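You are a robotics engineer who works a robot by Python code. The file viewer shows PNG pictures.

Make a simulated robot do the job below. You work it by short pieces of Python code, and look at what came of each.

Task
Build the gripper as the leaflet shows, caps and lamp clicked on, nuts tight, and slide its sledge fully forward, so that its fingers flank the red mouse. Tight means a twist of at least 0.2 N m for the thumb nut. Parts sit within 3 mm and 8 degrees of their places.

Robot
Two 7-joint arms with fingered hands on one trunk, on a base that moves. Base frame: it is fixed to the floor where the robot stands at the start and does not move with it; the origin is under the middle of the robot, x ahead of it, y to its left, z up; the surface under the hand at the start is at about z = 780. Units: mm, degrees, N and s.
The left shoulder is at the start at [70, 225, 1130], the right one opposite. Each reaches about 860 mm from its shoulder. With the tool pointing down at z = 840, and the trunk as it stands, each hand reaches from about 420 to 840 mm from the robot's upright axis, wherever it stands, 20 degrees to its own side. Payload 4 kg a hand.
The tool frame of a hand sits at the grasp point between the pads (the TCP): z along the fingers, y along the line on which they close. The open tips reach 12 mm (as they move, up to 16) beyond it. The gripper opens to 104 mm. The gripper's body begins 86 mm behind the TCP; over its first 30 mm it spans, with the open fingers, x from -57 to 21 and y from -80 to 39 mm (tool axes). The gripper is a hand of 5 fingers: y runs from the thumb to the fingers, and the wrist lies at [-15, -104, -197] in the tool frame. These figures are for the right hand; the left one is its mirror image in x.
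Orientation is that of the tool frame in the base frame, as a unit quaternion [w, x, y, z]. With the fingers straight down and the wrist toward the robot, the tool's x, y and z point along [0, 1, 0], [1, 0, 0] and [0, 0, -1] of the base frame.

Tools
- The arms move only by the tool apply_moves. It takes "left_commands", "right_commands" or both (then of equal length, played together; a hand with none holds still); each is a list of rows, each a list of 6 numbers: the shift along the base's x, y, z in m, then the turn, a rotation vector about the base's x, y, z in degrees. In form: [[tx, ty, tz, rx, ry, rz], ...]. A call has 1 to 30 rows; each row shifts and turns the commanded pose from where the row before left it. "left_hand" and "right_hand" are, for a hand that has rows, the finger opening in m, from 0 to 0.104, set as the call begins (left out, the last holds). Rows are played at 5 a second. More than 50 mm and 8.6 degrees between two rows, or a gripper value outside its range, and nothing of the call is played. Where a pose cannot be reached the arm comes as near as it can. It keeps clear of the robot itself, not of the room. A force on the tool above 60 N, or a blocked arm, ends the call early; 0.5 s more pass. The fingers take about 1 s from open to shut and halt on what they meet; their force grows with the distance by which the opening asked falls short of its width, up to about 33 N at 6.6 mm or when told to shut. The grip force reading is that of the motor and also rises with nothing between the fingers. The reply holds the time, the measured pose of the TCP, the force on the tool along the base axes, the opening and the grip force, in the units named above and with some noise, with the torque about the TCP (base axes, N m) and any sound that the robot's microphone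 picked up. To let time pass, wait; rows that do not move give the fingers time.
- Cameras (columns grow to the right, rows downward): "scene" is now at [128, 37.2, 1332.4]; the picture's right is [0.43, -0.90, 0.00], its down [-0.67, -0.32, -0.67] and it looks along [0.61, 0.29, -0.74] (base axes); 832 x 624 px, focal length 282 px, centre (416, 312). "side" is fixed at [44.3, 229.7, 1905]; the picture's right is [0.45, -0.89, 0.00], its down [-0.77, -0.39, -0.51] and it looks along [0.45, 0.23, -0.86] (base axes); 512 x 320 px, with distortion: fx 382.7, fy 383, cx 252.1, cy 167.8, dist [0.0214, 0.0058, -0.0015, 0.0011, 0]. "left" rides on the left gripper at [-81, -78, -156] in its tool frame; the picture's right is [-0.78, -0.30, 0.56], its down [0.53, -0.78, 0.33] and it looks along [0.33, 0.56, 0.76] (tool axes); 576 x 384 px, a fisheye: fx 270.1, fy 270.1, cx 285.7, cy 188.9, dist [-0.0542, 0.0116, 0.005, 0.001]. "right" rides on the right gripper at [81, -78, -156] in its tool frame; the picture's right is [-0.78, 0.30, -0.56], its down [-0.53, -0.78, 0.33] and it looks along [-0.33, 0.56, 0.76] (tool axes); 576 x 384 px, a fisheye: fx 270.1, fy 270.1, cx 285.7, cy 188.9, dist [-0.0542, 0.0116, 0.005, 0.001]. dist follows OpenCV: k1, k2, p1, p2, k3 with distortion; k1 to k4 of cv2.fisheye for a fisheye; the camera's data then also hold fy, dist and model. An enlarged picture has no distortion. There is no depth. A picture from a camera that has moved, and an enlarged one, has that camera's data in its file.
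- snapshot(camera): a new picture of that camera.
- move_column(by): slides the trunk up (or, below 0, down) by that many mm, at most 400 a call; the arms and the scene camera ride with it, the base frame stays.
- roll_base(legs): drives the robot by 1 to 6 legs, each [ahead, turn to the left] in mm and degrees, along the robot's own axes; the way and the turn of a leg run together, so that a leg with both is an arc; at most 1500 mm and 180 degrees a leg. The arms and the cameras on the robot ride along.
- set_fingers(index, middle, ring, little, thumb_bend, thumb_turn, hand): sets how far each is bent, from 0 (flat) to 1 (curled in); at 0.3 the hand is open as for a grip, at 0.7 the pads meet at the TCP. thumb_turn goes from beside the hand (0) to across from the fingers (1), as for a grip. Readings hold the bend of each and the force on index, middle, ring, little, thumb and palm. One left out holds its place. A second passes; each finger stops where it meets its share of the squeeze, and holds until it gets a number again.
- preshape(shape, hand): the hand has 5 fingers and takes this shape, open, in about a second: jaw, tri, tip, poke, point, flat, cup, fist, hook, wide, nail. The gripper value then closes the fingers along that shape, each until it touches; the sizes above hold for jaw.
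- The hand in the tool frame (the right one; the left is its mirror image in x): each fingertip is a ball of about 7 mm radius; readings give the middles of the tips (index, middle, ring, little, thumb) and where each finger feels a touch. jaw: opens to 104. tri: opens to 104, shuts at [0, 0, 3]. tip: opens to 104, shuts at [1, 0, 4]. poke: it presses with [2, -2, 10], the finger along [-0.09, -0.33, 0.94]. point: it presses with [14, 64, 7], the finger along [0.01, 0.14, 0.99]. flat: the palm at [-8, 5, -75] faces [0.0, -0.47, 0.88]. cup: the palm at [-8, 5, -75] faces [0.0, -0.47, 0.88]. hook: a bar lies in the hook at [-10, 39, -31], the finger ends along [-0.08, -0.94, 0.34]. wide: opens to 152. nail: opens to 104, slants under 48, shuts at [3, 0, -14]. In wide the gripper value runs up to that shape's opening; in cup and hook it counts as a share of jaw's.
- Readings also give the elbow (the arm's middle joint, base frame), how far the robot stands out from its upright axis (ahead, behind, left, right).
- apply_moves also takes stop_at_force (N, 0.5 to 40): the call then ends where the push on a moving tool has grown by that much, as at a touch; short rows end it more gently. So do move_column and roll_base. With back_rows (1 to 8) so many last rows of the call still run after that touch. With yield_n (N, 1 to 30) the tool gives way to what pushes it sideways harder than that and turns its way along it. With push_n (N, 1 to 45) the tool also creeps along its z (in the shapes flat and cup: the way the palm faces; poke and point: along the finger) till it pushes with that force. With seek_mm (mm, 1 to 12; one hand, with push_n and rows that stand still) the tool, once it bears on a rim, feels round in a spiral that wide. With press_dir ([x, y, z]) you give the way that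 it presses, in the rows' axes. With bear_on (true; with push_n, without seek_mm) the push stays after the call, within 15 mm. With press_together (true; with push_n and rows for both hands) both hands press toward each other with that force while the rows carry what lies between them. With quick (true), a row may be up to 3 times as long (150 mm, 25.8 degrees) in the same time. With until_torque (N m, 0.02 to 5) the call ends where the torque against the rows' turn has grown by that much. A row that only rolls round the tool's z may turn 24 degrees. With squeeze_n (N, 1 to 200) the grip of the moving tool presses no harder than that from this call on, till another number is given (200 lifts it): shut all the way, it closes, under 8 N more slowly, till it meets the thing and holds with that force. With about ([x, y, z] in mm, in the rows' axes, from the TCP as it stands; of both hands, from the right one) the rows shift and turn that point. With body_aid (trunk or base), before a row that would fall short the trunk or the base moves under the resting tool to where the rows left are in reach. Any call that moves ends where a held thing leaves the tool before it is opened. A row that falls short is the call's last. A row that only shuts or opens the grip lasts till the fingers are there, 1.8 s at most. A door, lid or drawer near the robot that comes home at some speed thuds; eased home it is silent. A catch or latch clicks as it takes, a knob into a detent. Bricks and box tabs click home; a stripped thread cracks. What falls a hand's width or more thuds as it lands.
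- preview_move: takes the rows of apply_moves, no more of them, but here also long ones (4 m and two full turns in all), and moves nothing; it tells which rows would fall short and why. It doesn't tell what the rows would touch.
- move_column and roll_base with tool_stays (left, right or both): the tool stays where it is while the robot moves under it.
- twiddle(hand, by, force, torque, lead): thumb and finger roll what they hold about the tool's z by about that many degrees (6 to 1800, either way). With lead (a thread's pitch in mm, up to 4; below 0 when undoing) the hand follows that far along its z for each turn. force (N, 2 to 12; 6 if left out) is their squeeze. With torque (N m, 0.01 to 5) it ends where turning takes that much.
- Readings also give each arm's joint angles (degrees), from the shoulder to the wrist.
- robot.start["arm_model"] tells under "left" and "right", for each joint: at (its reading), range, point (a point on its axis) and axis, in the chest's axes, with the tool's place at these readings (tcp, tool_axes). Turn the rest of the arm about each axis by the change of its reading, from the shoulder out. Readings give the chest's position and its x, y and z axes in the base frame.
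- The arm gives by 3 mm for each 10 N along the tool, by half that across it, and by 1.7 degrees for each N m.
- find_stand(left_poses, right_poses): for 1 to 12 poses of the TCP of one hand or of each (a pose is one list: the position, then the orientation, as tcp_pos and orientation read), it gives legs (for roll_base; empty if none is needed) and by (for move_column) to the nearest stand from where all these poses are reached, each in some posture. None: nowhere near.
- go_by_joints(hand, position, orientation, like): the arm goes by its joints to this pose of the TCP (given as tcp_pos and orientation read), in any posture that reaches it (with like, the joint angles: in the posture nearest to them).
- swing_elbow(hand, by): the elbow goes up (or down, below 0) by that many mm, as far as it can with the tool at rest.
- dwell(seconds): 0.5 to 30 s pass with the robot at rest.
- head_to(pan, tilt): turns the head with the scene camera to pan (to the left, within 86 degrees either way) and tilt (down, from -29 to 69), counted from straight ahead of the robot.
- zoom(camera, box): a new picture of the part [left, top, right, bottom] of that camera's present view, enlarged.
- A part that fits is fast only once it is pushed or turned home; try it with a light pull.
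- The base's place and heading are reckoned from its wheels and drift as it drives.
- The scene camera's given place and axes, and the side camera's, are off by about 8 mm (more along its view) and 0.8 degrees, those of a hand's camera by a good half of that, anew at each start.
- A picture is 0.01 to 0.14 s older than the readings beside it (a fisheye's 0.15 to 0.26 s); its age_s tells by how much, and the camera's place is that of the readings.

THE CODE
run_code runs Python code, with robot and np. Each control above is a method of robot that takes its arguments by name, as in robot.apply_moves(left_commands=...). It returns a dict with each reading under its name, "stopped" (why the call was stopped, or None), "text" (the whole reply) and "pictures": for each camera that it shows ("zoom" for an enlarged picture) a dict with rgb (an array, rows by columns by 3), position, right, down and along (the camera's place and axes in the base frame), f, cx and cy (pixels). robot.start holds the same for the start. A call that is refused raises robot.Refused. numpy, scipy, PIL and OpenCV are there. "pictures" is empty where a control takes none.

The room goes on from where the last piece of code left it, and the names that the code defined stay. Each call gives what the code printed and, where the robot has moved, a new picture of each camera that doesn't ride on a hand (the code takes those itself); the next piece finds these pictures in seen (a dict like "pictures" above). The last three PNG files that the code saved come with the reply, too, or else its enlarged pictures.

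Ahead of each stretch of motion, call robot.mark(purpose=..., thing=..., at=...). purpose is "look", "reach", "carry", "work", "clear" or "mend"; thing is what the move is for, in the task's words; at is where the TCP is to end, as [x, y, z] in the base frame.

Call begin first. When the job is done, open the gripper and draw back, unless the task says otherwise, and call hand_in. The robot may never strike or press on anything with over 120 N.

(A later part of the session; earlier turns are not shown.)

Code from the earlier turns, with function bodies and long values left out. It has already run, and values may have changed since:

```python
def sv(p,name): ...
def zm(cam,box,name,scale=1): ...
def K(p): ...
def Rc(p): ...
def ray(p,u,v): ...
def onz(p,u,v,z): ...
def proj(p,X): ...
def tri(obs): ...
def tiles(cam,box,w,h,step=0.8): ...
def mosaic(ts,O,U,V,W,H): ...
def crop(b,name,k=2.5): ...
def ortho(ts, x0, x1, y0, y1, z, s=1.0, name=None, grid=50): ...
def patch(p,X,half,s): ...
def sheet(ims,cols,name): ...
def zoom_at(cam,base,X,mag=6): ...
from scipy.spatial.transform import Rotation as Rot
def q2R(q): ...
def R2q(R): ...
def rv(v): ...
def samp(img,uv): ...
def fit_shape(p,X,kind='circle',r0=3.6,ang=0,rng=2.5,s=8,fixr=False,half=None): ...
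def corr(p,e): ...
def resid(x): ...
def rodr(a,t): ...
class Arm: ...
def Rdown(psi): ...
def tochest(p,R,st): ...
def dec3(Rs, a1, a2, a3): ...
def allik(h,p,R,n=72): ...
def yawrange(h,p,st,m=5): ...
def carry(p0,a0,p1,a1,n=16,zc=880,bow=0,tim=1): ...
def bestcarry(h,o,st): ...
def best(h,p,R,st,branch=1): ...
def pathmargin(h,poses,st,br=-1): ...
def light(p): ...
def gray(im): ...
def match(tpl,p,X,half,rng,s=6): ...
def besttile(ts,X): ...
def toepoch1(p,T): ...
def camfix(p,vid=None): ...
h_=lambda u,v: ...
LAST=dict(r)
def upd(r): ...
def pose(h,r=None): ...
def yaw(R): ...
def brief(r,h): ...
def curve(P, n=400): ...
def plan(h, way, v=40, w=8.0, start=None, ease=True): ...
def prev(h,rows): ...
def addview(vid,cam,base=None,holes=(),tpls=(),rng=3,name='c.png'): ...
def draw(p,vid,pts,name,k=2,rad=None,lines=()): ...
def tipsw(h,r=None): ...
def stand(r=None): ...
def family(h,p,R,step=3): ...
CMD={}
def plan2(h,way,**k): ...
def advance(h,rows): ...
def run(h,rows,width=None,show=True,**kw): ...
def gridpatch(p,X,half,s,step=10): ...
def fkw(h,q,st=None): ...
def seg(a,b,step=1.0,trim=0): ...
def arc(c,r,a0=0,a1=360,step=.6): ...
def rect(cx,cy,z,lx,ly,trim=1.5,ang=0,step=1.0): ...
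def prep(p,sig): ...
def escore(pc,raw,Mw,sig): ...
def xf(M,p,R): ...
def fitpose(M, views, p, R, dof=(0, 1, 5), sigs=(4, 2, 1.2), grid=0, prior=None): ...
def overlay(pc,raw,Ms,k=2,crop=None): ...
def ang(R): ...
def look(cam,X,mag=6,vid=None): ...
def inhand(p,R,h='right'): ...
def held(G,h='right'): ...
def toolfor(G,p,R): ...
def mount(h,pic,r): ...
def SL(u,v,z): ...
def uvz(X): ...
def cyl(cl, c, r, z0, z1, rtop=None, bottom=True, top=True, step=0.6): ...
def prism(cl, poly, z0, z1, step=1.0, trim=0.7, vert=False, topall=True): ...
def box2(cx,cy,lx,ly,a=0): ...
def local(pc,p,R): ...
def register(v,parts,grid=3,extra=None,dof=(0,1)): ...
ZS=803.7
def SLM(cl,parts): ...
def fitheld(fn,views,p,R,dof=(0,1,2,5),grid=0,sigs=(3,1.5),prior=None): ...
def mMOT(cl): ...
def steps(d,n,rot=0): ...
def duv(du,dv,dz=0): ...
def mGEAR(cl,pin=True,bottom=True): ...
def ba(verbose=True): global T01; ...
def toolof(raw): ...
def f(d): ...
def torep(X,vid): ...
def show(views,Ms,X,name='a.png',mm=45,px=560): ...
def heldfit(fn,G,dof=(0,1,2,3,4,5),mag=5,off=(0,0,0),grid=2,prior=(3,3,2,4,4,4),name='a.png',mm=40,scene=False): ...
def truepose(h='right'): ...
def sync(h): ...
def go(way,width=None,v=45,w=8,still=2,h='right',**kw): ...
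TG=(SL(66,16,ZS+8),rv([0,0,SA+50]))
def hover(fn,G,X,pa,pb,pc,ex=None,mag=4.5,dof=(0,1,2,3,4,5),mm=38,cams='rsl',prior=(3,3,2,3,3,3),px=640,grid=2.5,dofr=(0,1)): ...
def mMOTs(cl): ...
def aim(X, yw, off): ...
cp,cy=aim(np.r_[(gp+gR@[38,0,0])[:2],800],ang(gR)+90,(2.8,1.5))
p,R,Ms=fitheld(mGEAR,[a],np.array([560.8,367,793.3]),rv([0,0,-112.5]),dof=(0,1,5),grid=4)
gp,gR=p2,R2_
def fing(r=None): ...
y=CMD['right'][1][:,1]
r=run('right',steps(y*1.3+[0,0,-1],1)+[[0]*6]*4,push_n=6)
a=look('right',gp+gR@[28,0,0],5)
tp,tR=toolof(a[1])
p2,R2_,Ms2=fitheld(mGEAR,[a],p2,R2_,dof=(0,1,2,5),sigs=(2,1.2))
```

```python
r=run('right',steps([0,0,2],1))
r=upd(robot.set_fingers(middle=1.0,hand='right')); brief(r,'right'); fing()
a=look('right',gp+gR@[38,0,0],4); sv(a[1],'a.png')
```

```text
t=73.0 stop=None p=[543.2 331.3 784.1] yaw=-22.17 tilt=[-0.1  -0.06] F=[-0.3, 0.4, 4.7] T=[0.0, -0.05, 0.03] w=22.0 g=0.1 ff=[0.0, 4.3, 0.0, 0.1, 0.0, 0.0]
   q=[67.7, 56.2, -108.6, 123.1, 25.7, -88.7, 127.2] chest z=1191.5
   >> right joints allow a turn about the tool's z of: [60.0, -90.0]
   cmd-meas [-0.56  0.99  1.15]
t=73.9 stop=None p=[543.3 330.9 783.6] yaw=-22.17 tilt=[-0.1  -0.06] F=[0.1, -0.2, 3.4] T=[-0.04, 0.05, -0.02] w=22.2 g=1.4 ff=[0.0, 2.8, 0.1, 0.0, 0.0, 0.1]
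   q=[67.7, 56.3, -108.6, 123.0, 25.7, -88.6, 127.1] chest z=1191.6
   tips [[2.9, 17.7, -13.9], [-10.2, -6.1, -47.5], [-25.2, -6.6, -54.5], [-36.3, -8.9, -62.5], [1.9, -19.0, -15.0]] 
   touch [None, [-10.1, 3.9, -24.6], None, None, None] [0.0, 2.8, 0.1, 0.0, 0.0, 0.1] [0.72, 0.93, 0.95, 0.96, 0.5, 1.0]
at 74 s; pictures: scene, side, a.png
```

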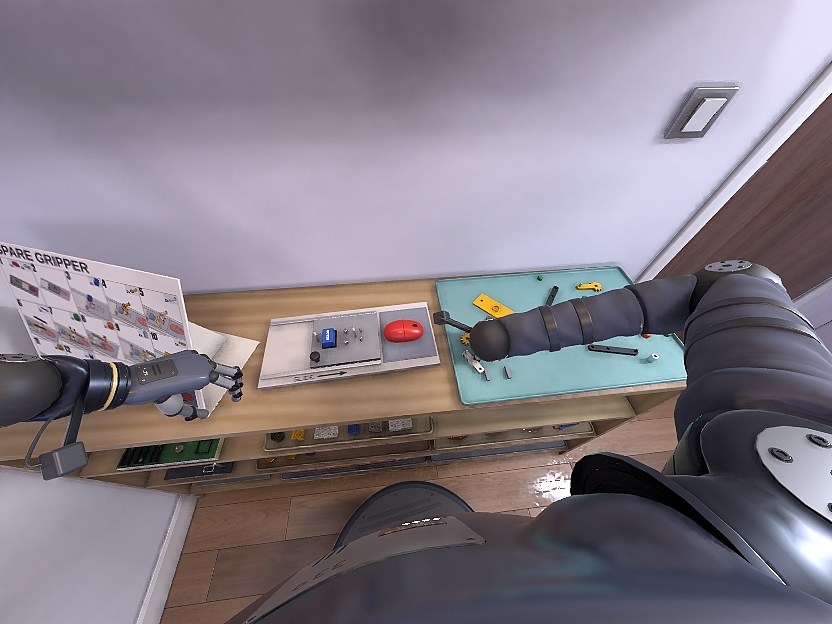

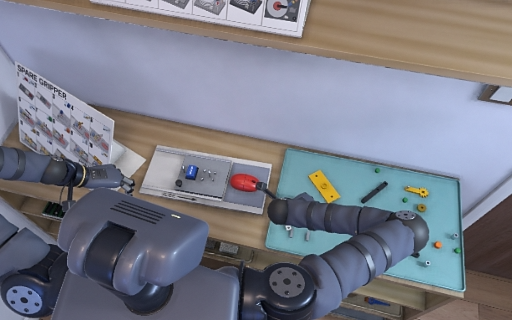

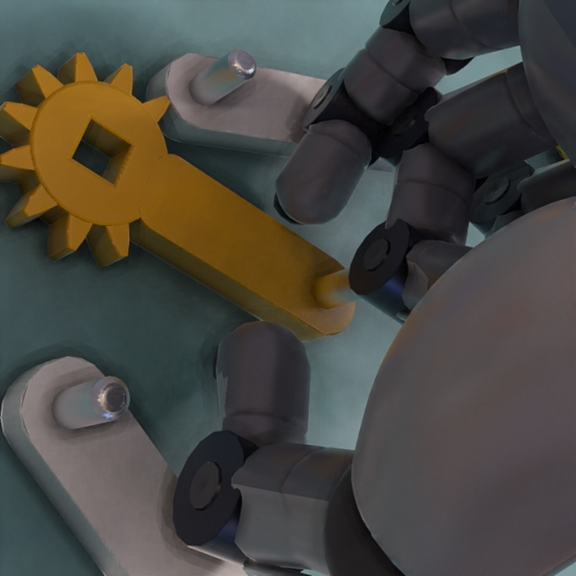

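```python
def relfit(fn,p,R,off=(0,0,0),mag=5,grid=3,dof=(0,1,2,5),name='a.png',mm=42,prior=None):
    a=look('right',p+R@np.array(off,float),mag); tp,tR=toolof(a[1])
    p,R,Ms=fitheld(fn,[a],p,R,dof=(0,1,5),grid=grid); p,R,Ms=fitheld(fn,[a],p,R,dof=dof,sigs=(3,2,1.2),prior=prior)
    G=(tR.T@(p-tp),tR.T@R); print('in tool',G[0],'yaw rel',round((ang(R)-yaw(tR)+180)%360-180,2),'tilt',np.degrees(Rot.from_matrix(rv([0,0,-ang(R)])@R).as_rotvec())[:2],'world',p)
    show([a],Ms,p+R@np.array(off,float),mm=mm,px=800,name=name); return p,R,G
R=CMD['right'][1]; x,y=R[:,0],R[:,1]
r=run('right',steps([0,0,3],1)+steps(-x*9.2+y*1.5,2)+steps([0,0,-10],5),width=20,stop_at_force=2.5); fing()
r=run('right',[[0]*6]*3,push_n=3); fing()
gp,gR,G=relfit(mGEAR,gp,gR,off=(28,0,0))
```

```text
t=75.7 stop=stopped in row 6 (right hand): the force on the tool changed by as much as was asked; the commanded pose now lies on the row's line, as far along as the tool got p=[540.5 322.5 783.2] yaw=-22.18 tilt=[ 0.06 -0.1 ] F=[-0.2, 0.2, 0.6] T=[-0.02, -0.02, 0.05] w=20.4 g=0.1 ff=[1.5, 0.0, 0.1, 0.1, 0.0, 0.1]
   q=[67.2, 57.9, -108.8, 123.8, 24.8, -88.0, 126.9] chest z=1191.5
   >> right joints allow a turn about the tool's z of: [60.0, -80.0]
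   >> stopped in row 6 (right hand): the force on the tool changed by as much as was asked; the commanded pose now lies on the row's line, as far along as the tool got
   cmd-meas [-0.41  0.21 -0.44]
   tips [[2.3, 17.4, -14.5], [-9.0, -3.9, -47.3], [-25.2, -6.6, -54.5], [-36.3, -8.9, -62.5], [1.9, -17.7, -15.5]] 
   touch [[-1.2, 35.1, -16.5], None, None, None, None] [1.5, 0.0, 0.1, 0.1, 0.0, 0.1] [0.72, 0.93, 0.95, 0.96, 0.5, 1.0]
t=76.8 stop=None p=[540.6 322.4 782.9] yaw=-22.18 tilt=[-0.03 -0.16] F=[-0.3, -1.4, 2.6] T=[-0.02, -0.08, -0.04] w=21.1 g=0.2 ff=[2.9, 0.1, 0.1, 0.0, 0.0, 0.0]
   q=[67.2, 57.9, -108.8, 123.8, 24.7, -88.1, 126.9] chest z=1191.6
   >> right joints allow a turn about the tool's z of: [60.0, -80.0]
   cmd-meas [-0.4   0.26 -0.47]
   tips [[2.3, 17.4, -14.5], [-9.0, -3.9, -47.3], [-25.2, -6.6, -54.5], [-36.3, -8.9, -62.5], [1.9, -17.7, -15.5]] 
   touch [[0.1, 34.0, -13.7], None, None, None, None] [2.9, 0.1, 0.1, 0.0, 0.0, 0.0] [0.72, 0.93, 0.95, 0.96, 0.5, 1.0]
in tool [ 49.66   1.19 -10.61] yaw rel -91.34 tilt [0. 0.] world [559.97 368.24 792.97]
at 77 s; pictures: scene, side, a.png
```

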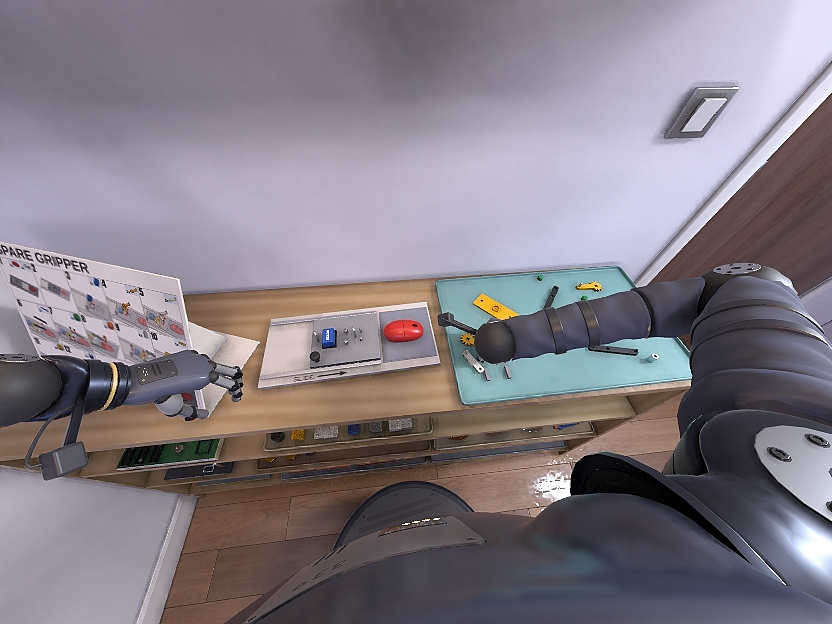

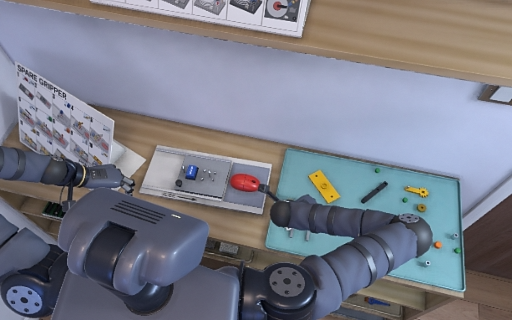

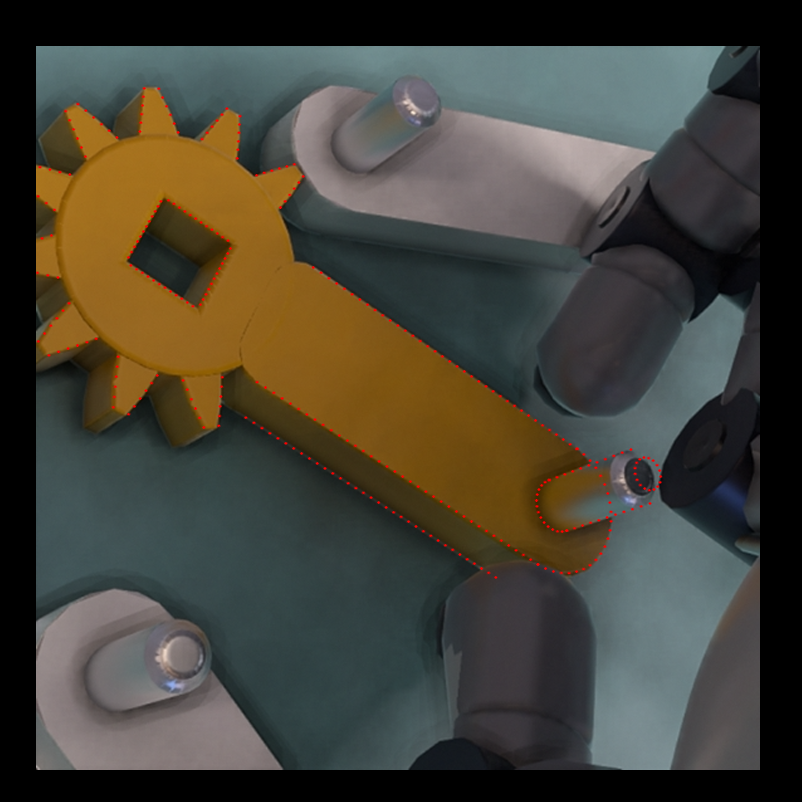

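```python
r=run('right',[[0]*6]*3,width=0,squeeze_n=6,push_n=3); fing()
gp,gR,G=relfit(mGEAR,gp,gR,off=(30,0,0),dof=(0,1,2,3,4,5),prior=(3,3,3,4,4,4),mm=36)
```

```text
t=78.5 stop=None p=[540.3 322.5 783. ] yaw=-22.18 tilt=[-0.03 -0.16] F=[-0.8, -1.1, 3.3] T=[-0.05, -0.06, 0.04] w=10.8 g=5.8 ff=[7.4, 0.0, 0.0, 0.0, 5.8, 0.0]
   q=[67.1, 57.9, -108.8, 123.8, 24.7, -88.0, 126.9] chest z=1191.6
   >> right joints allow a turn about the tool's z of: [60.0, -80.0]
   cmd-meas [-0.44  0.22 -0.44]
   tips [[2.7, 12.1, -13.3], [-8.6, -4.6, -56.0], [-25.7, -6.3, -63.2], [-35.5, -7.5, -67.3], [2.9, -14.8, -15.2]] 
   touch [[0.3, 7.0, -8.9], None, None, None, [0.6, -8.2, -8.8]] [7.4, 0.0, 0.0, 0.0, 5.8, 0.0] [0.74, 0.99, 1.0, 1.0, 0.5, 1.0]
in tool [ 50.13  -0.92 -10.73] yaw rel -90.03 tilt [ 0.42 -0.11] world [557.86 369.52 793.22]
at 78 s; pictures: scene, side, a.png
```

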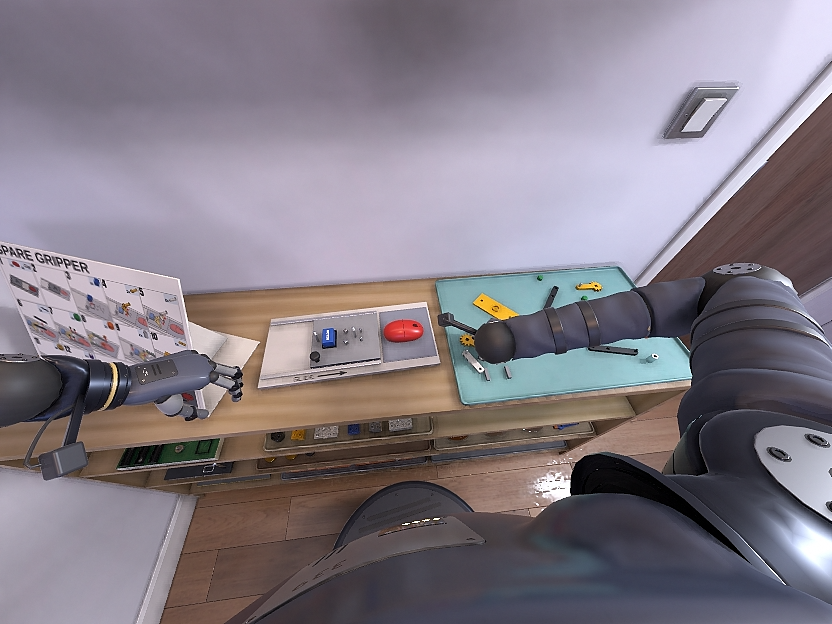

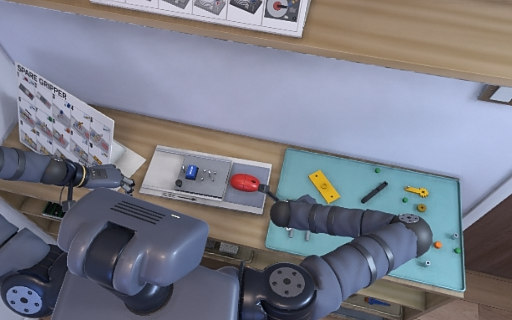

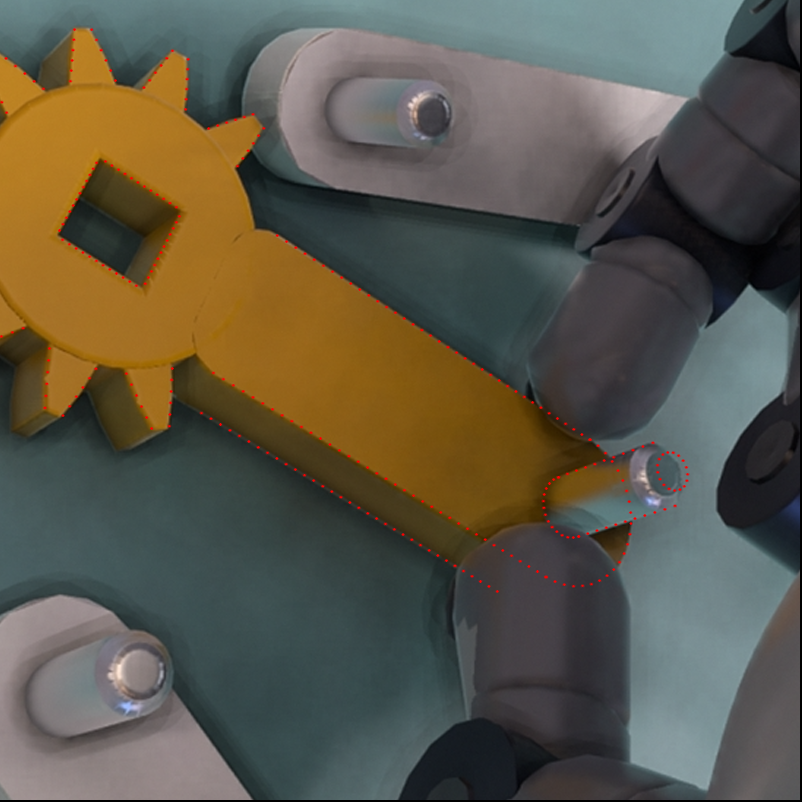

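```python
r=run('right',steps([0,0,8],2)+[[0]*6]*2,squeeze_n=8); fing()
gp,gR,G1=relfit(mGEAR,gp+[0,0,7],gR,off=(30,0,0),dof=(0,1,2,3,4,5),prior=(3,3,4,5,5,4),mm=36)
r=upd(robot.dwell(seconds=1.5)); fing()
gp,gR,G=relfit(mGEAR,gp,gR,off=(30,0,0),dof=(0,1,2,3,4,5),prior=(3,3,4,5,5,4),mm=36,name='b.png')
```

```text
t=79.4 stop=None p=[541.  322.9 789.1] yaw=-22.18 tilt=[ 0.06 -0.1 ] F=[0.7, -0.1, 0.3] T=[0.0, 0.0, -0.01] w=9.6 g=8.5 ff=[6.8, 0.1, 0.0, 0.1, 7.0, 0.1]
   q=[67.7, 58.3, -108.2, 124.6, 25.6, -88.6, 126.3] chest z=1190.6
   >> right joints allow a turn about the tool's z of: [60.0, -80.0]
   cmd-meas [-1.14 -0.18  1.46]
   tips [[2.4, 10.9, -12.7], [-8.8, -3.0, -58.3], [-25.3, -4.8, -65.1], [-37.1, -6.2, -69.6], [2.9, -14.8, -15.2]] 
   touch [[-0.3, 5.9, -8.5], None, None, None, [-0.5, -9.2, -7.9]] [6.8, 0.1, 0.0, 0.1, 7.0, 0.1] [0.74, 1.0, 1.0, 1.0, 0.5, 1.0]
in tool [50.33  0.52 -6.13] yaw rel -92.19 tilt [ 0.13 -4.65] world [560.87 370.11 795.36]
   tips [[2.4, 10.9, -12.7], [-8.8, -3.0, -58.3], [-25.3, -4.8, -65.1], [-37.1, -6.2, -69.6], [2.9, -14.8, -15.2]] 
   touch [[-0.8, 5.8, -8.3], None, None, None, [-0.1, -9.2, -7.9]] [6.8, 0.0, 0.0, 0.0, 7.1, 0.0] [0.74, 1.0, 1.0, 1.0, 0.5, 1.0]
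in tool [50.31  0.83 -5.64] yaw rel -92.49 tilt [ 0.27 -5.05] world [561.18 369.87 794.86]
at 81 s; pictures: scene, side, a.png, b.png
```

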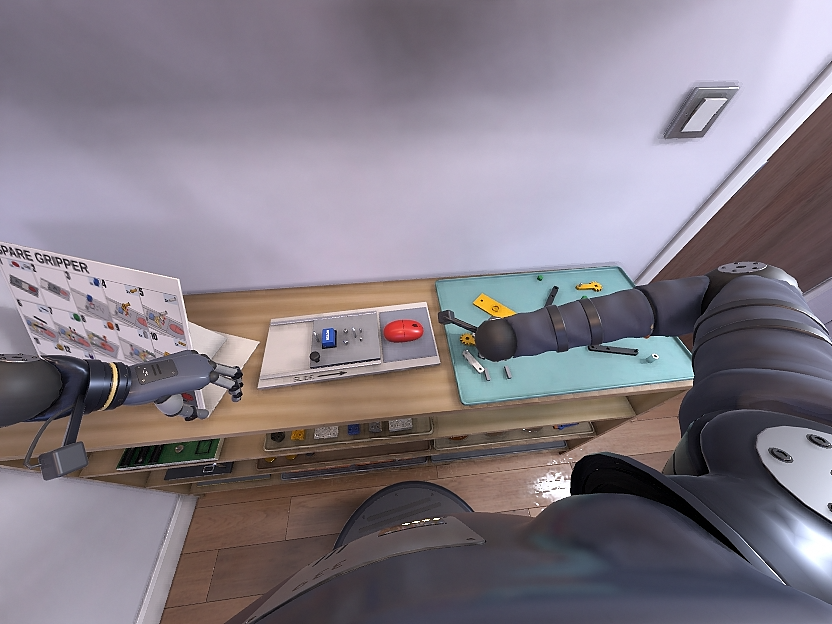

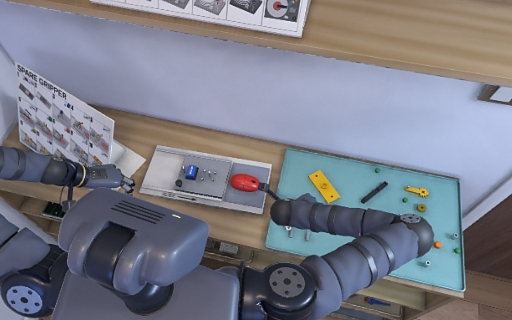

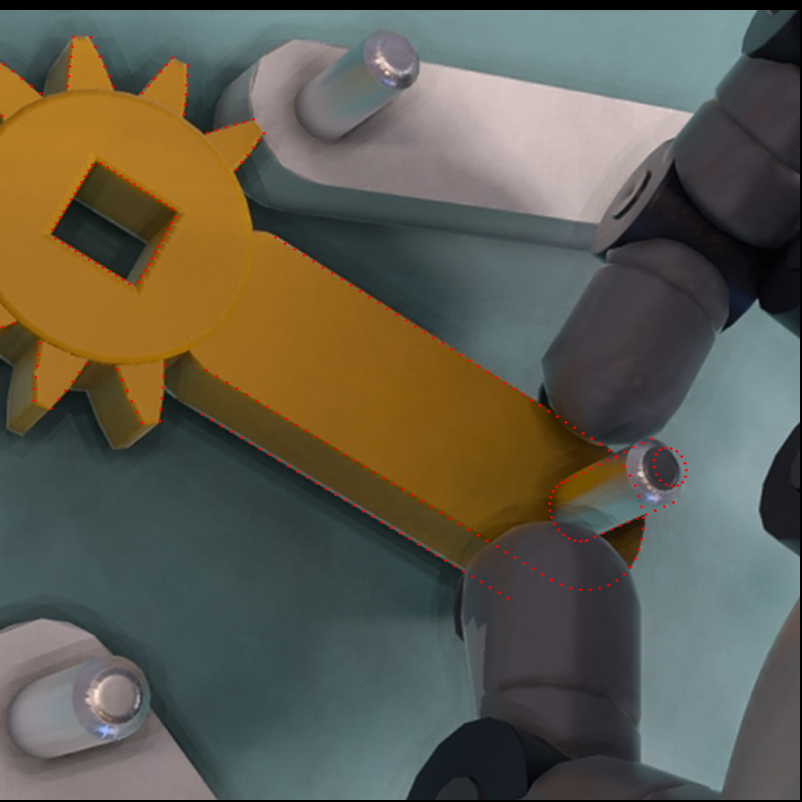

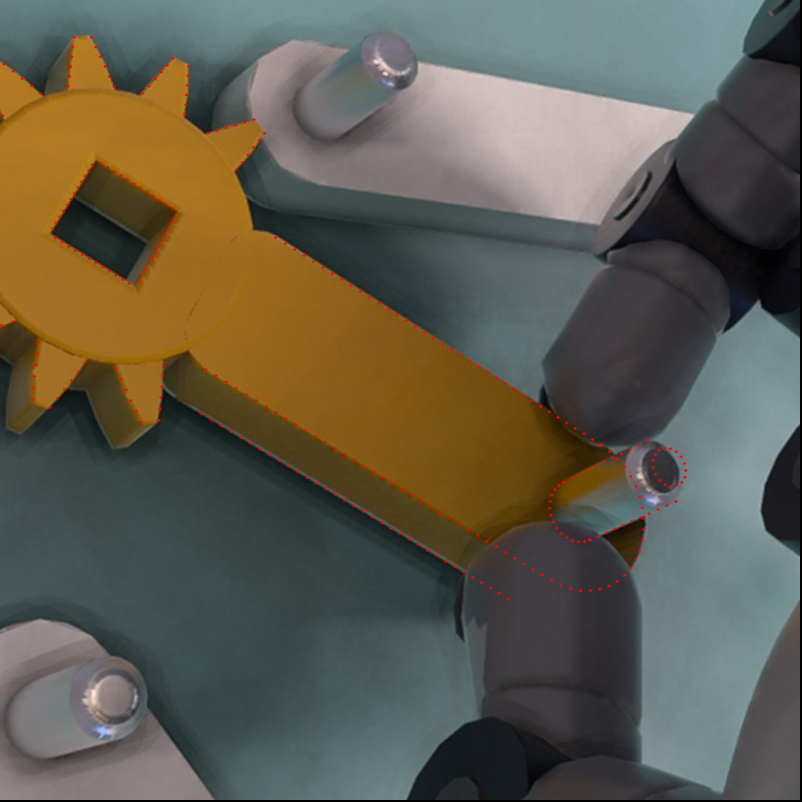

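```python
r=run('right',steps([0,0,-7],3),stop_at_force=2.5,show=False)
r=run('right',[[0]*6],width=22,show=False)
pin=gp+gR@[50,0,0]; psi=ang(gR)+180
p,R=CMD['right']
r=go([(p+[0,0,45],yaw(R)),((pin[0],pin[1],845),yaw(R)+15)],v=25,still=0)
r=upd(robot.preshape(shape='tip',hand='right')); fing()
r=go([((pin[0],pin[1],845),psi-10),((pin[0],pin[1],828),psi)],width=16,v=20); fing()
gp[2]=793.3; gR=rv([0,0,ang(gR)])
def mGEAR(cl,pin=True,bottom=True):
    o=[rect(0,0,0,8.5,8.5,.6,0,.6),seg([13,7.4,0],[50,7.4,0]),seg([13,-7.4,0],[50,-7.4,0]),arc([50,0,0],7.4,-90,90,1)]
    for a in np.arange(67.5,310,30):
        R=rv([0,0,a]); o+=[seg(R@[13,2.1,0],R@[17.8,.8,0],.8),seg(R@[13,-2.1,0],R@[17.8,-.8,0],.8)]
    if pin: o.append(cyl(cl,(50,0),2.9,0,14,1.7))
    if bottom and abs(cl[1])>20: o.append(seg([16,7.4*np.sign(cl[1]),-8],[50,7.4*np.sign(cl[1]),-8]))
    return np.vstack(o)
gp,gR,G=relfit(mGEAR,gp,gR,off=(30,0,0),mag=4.5,grid=5,mm=50)
```

```text
t=84.6 stop=None p=[542.3 323.8 843.5] yaw=-6.97 tilt=[-0.24  0.1 ] F=[-1.1, -0.4, 0.8] T=[0.02, 0.04, -0.02] w=21.8 g=0.0 ff=[0.0, 0.0, 0.0, 0.1, 0.0, 0.0]
   q=[76.0, 66.7, -108.5, 132.9, 27.0, -82.0, 109.7] chest z=1190.2
   >> right joints allow a turn about the tool's z of: [70.0, -60.0]
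   cmd-meas [-1.84  0.78  1.5 ]
   tips [[0.0, 57.1, 1.9], [-7.4, -4.1, -47.2], [-25.4, -5.9, -55.1], [-36.3, -7.7, -62.0], [0.7, -56.7, 2.3]] 
   touch [[0.4, 6.3, -8.1], None, None, None, [-0.1, -8.8, -8.3]] [0.0, 0.1, 0.1, 0.1, 0.1, 0.0] [0.32, 0.93, 0.95, 0.96, 0.34, 0.98]
t=89.1 stop=None p=[540.5 325.1 827.9] yaw=65.29 tilt=[0. 0.] F=[-0.8, 0.8, -0.9] T=[0.0, 0.01, 0.01] w=14.9 g=0.0 ff=[0.0, 0.0, 0.1, 0.0, 0.1, 0.1]
   q=[86.1, 79.4, -119.4, 119.1, 68.6, -24.9, 4.3] chest z=1192.9
   >> right joints allow a turn about the tool's z of: [0.0, 0.0]
   cmd-meas [-0.04 -0.52  0.1 ]
   tips [[0.0, 15.3, 3.5], [-8.0, -4.1, -46.9], [-25.4, -5.9, -55.1], [-36.3, -7.7, -62.0], [0.1, -14.9, 3.2]] 
   touch [[0.4, 6.3, -8.1], None, None, None, [-0.1, -8.8, -8.3]] [0.0, 0.0, 0.1, 0.0, 0.1, 0.1] [0.63, 0.93, 0.95, 0.96, 0.64, 1.0]
in tool [ 2.47 48.12 34.19] yaw rel -178.47 tilt [0. 0.] world [557.52 369.58 792.57]
at 89 s; pictures: scene, side, a.png
```

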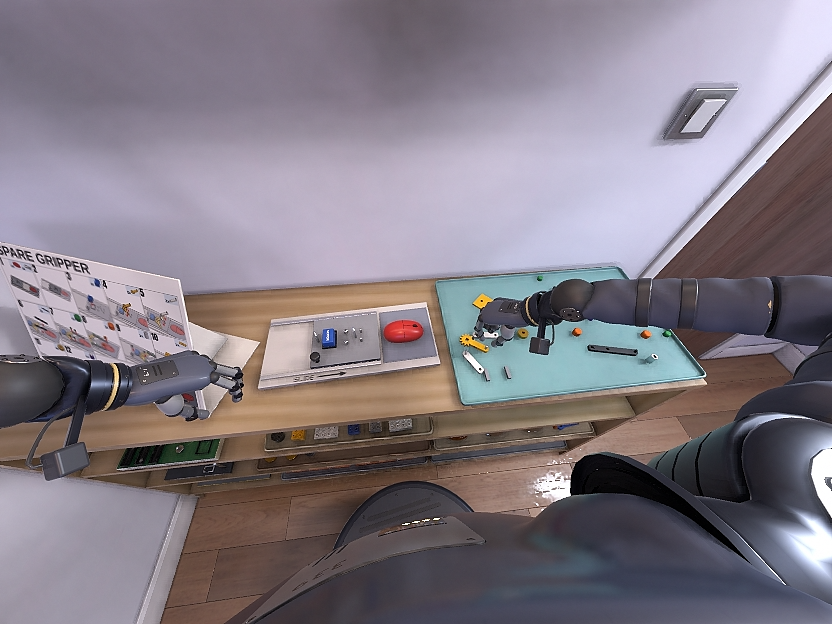

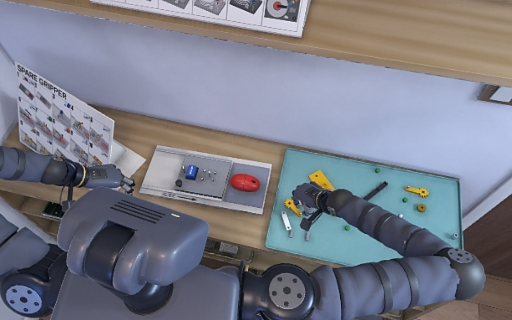

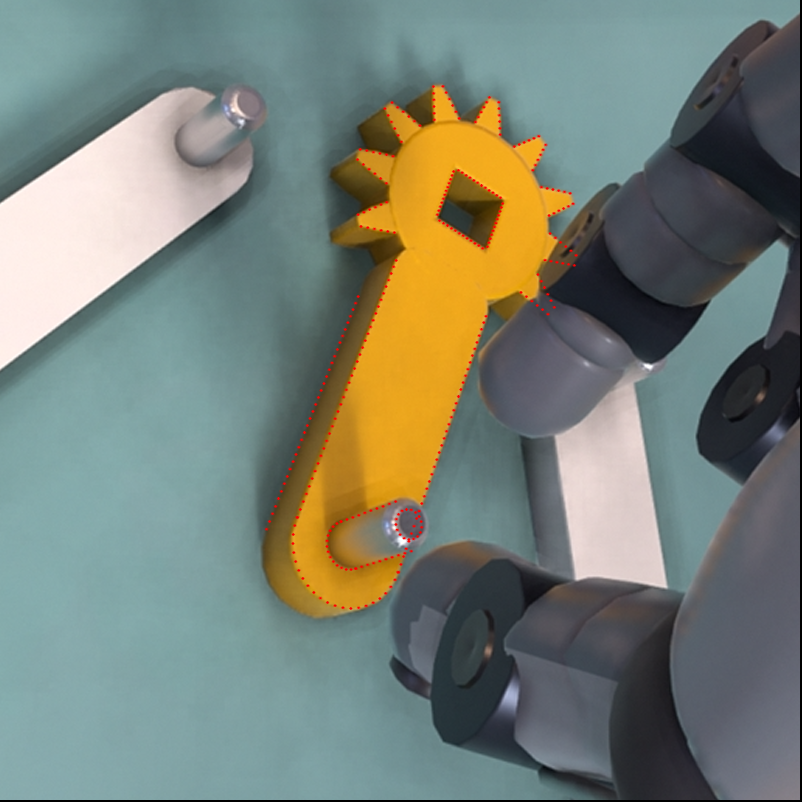

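```python
def upd(r):
    LAST.pop('right_touch',None); LAST.update({k:v for k,v in r.items() if k not in('pictures',)}); return r
def align(G,pt,want,relyaw=None):
    # rows' total shift (base) and turn that bring the part's point pt to the tool-frame place want
    R=CMD['right'][1]; X=R@(G[0]+G[1]@np.array(pt,float)); dy=0
    if relyaw is not None: dy=(ang(R@G[1])-yaw(R)-relyaw+180)%360-180
    return X-rv([0,0,dy])@R@np.array(want,float),dy
d,dy=align(G,(50,0,0),(0.3,0,11.0),180); print(d,dy)
r=run('right',steps([d[0],d[1],-6],1,dy)+steps([0,0,d[2]+6+4],2)+steps([0,0,-4],2),stop_at_force=2); fing()
gp,gR,G=relfit(mGEAR,gp,gR,off=(30,0,0),mag=4.5,mm=42); print('pin',G[0]+G[1]@[50,0,0])
```

```text
[ -1.53  -1.33 -23.29] 1.5248764018165275
t=91.1 stop=stopped in row 5 (right hand): the force on the tool changed by as much as was asked; the commanded pose now lies on the row's line, as far along as the tool got p=[539.4 322.8 806.5] yaw=66.57 tilt=[-0.11  0.02] F=[0.3, 0.0, 0.7] T=[0.02, 0.03, 0.01] w=14.8 g=0.0 ff=[0.7, 0.1, 0.0, 0.0, 0.0, 0.1]
   q=[83.1, 77.5, -120.2, 116.6, 67.7, -21.4, 3.1] chest z=1192.9
   >> right joints allow a turn about the tool's z of: [0.0, 0.0]
   >> stopped in row 5 (right hand): the force on the tool changed by as much as was asked; the commanded pose now lies on the row's line, as far along as the tool got
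   cmd-meas [-1.81  2.02 -1.31]
   tips [[0.0, 15.3, 3.5], [-8.0, -4.1, -46.9], [-25.4, -5.9, -55.1], [-36.3, -7.7, -62.0], [0.1, -14.9, 3.2]] 
   touch [[2.5, 15.8, 12.7], None, None, None, None] [0.7, 0.1, 0.0, 0.0, 0.0, 0.1] [0.63, 0.93, 0.95, 0.96, 0.64, 1.0]
in tool [ 0.39 50.1  12.3 ] yaw rel -179.58 tilt [0. 0.] world [557.22 370.91 792.83]
pin [ 0.03  0.11 12.36]
at 91 s; pictures: scene, side, a.png
```

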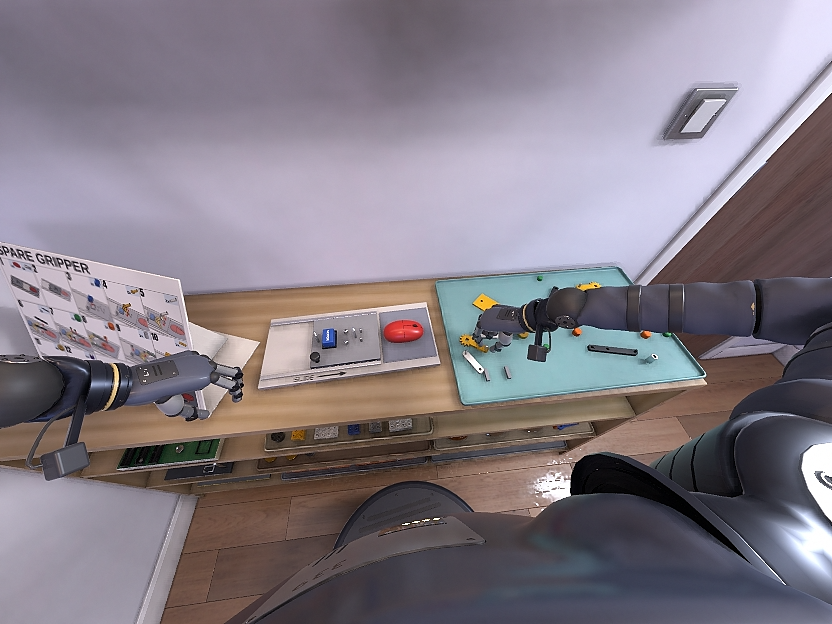

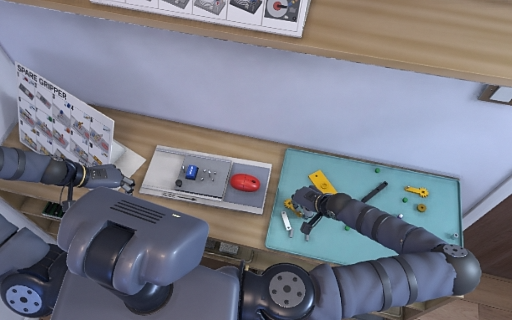

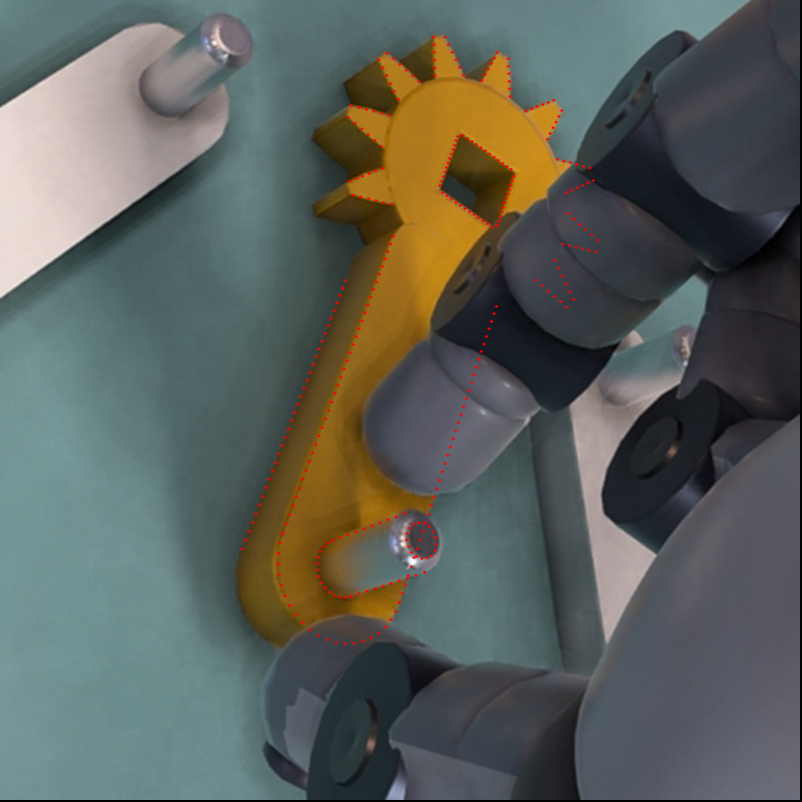

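```python
r=run('right',[[0]*6]*3,width=0,squeeze_n=10); fing()
gp,gR,G0=relfit(mGEAR,gp,gR,off=(30,0,0),mag=4.5,mm=42,dof=(0,1,2,3,4,5),prior=(3,3,3,4,4,4)); print('pin',G0[0]+G0[1]@[50,0,0])
r=run('right',steps([0,0,9],2)+[[0]*6]*2); fing()
gp,gR,G1=relfit(mGEAR,gp+[0,0,8],gR,off=(30,0,0),mag=4.5,dof=(0,1,2,3,4,5),prior=(3,3,4,5,5,4),mm=42); print('pin',G1[0]+G1[1]@[50,0,0])
r=upd(robot.dwell(seconds=2)); fing()
gp,gR,G=relfit(mGEAR,gp,gR,off=(30,0,0),mag=4.5,dof=(0,1,2,3,4,5),prior=(3,3,4,5,5,4),mm=42,name='b.png'); print('pin',G[0]+G[1]@[50,0,0])
```

```text
t=92.4 stop=None p=[539.5 322.8 806.2] yaw=66.57 tilt=[-0.11  0.02] F=[-0.2, -0.4, 0.8] T=[0.01, -0.01, 0.01] w=5.1 g=10.3 ff=[9.2, 0.0, 0.0, 0.0, 8.6, 0.1]
   q=[83.1, 77.5, -120.2, 116.5, 67.7, -21.3, 3.2] chest z=1192.9
   >> right joints allow a turn about the tool's z of: [0.0, 0.0]
   cmd-meas [-1.91  2.02 -1.01]
   tips [[2.0, 6.1, 2.4], [-9.4, -3.5, -51.9], [-24.8, -7.0, -59.2], [-35.6, -8.8, -65.5], [0.1, -10.3, 2.3]] 
   touch [[0.2, 1.7, 3.7], None, None, None, [1.6, -5.8, 2.5]] [9.2, 0.0, 0.0, 0.0, 8.6, 0.1] [0.7, 0.96, 0.98, 0.98, 0.68, 1.0]
in tool [ 1.17 47.48 11.26] yaw rel -179.55 tilt [ 0.38 -0.85] world [555.54 368.76 793.54]
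pin [ 0.77 -2.52 10.59]
t=93.3 stop=None p=[539.2 323.  814.5] yaw=66.57 tilt=[-0.11  0.02] F=[-0.6, 0.3, -1.0] T=[-0.01, -0.02, 0.02] w=4.3 g=10.2 ff=[8.8, 0.0, 0.0, 0.0, 8.8, 0.0]
   q=[84.1, 78.4, -119.7, 117.6, 69.2, -22.8, 2.1] chest z=1192.9
   >> right joints allow a turn about the tool's z of: [0.0, 0.0]
   cmd-meas [-1.61  1.82 -0.31]
   tips [[1.5, 5.8, 3.2], [-7.4, -2.9, -58.2], [-24.6, -6.1, -64.7], [-37.4, -5.8, -69.7], [0.5, -9.9, 1.8]] 
   touch [[1.3, 1.9, 2.9], None, None, None, [0.1, -4.1, 3.8]] [8.8, 0.0, 0.0, 0.0, 8.8, 0.0] [0.7, 1.0, 1.0, 1.0, 0.68, 1.0]
in tool [-0.02 47.   10.84] yaw rel 178.25 tilt [ 0.86 -1.96] world [557.03 367.85 803.35]
pin [ 1.51 -2.95  9.24]
   tips [[1.5, 5.8, 3.2], [-8.6, -2.5, -59.2], [-25.4, -4.8, -65.6], [-36.1, -5.3, -70.2], [0.5, -9.9, 1.8]] 
   touch [[0.4, 1.2, 3.3], None, None, None, [0.7, -4.0, 3.6]] [8.9, 0.1, 0.0, 0.0, 8.8, 0.0] [0.7, 1.0, 1.0, 1.0, 0.68, 1.0]
in tool [ 0.02 46.84 10.63] yaw rel 178.22 tilt [ 0.78 -2.04] world [556.91 367.58 803.34]
pin [ 1.56 -3.11  8.97]
at 95 s; pictures: scene, side, a.png, b.png
```

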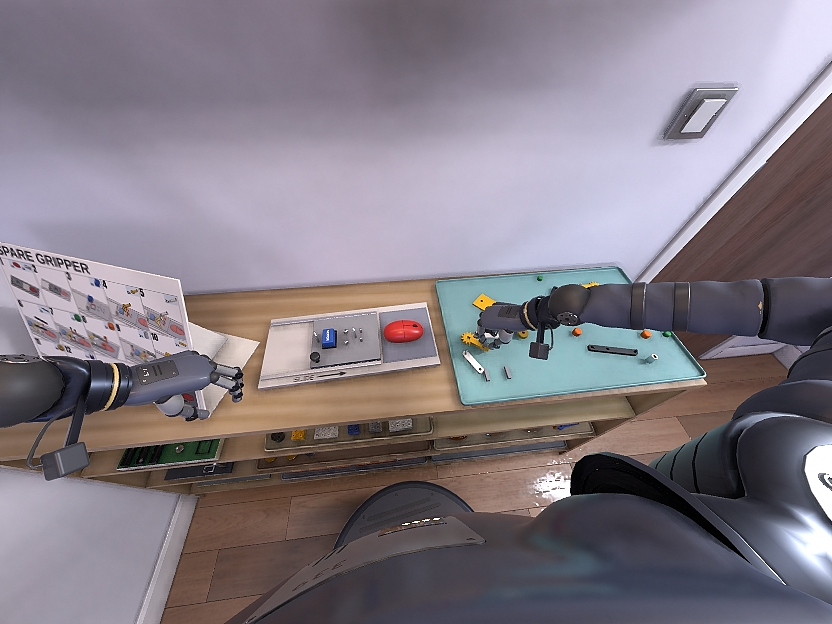

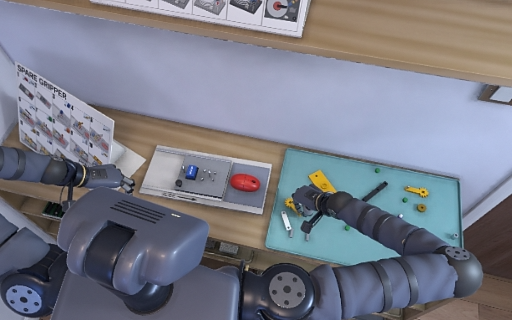

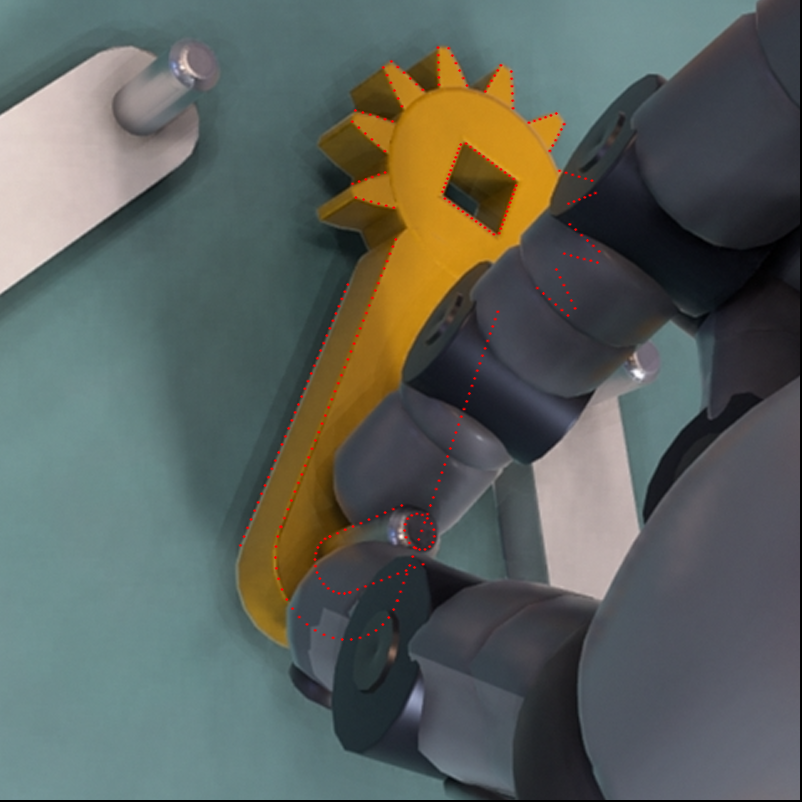

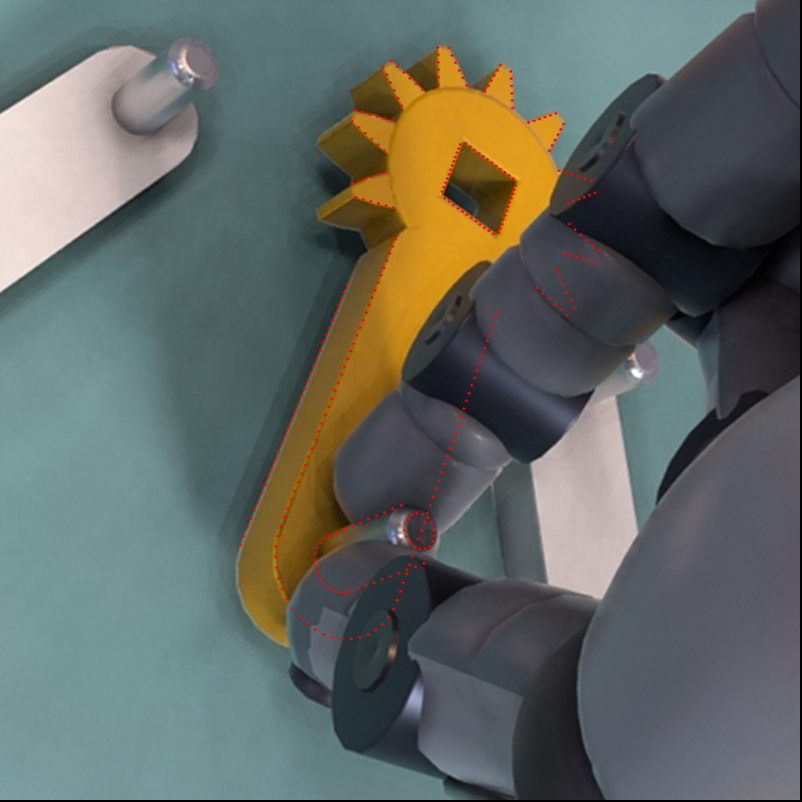

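```python
sync('right')
def unwrap(y,ref): return y+360*round((ref-y)/360)
tp,ty,tl=toolfor(G,TG[0]+[0,0,16],TG[1]); ty=unwrap(ty,150); print(tp,ty,tl)
robot.mark(purpose='carry',thing='the gear arm, onto the far square peg',at=[float(x) for x in tp-[0,0,16]])
p,R=CMD['right']
r=go([(p+[5,5,55],yaw(R)),((585,470,872),110),(np.r_[tp[:2]+[6,0],880],ty,tl),(tp,ty,tl)],v=30,w=6)
if r and not r['stopped']:
    p,R,vs=hover(mGEAR,G,SL(76,20,ZS+16),['sqN','front','rdN','rdF'],['sqN','rdN','rdF','front','frame'],['sqN','rdN','front','frame'],grid=4)
```

```text
[574.24 649.15 836.75] 157.7002334116685 [0.05 2.06 0.01]
t=99.6 stop=None p=[574.2 648.7 835.9] yaw=158.13 tilt=[-0.01  2.07] F=[0.0, 0.0, -0.1] T=[0.0, 0.02, 0.0] w=3.2 g=10.0 ff=[8.2, 0.0, 0.1, 0.0, 8.3, 0.0]
   q=[76.0, -4.4, -97.4, 20.6, 126.9, -90.5, -114.3] chest z=1193.1
   >> right joints allow a turn about the tool's z of: [70.0, 0.0]
   cmd-meas [0.04 0.45 0.85]
right reg [-0.38 -1.85]  scene reg [1.88 0.39]  left reg [ 5.76 -2.15]  
part uvz [63.62 14.29 21.3 ] (pred [66.15 14.16 23.89] ) ang 49.72 tilt [1.55 1.01]
at 100 s; pictures: scene, side, a.png
```

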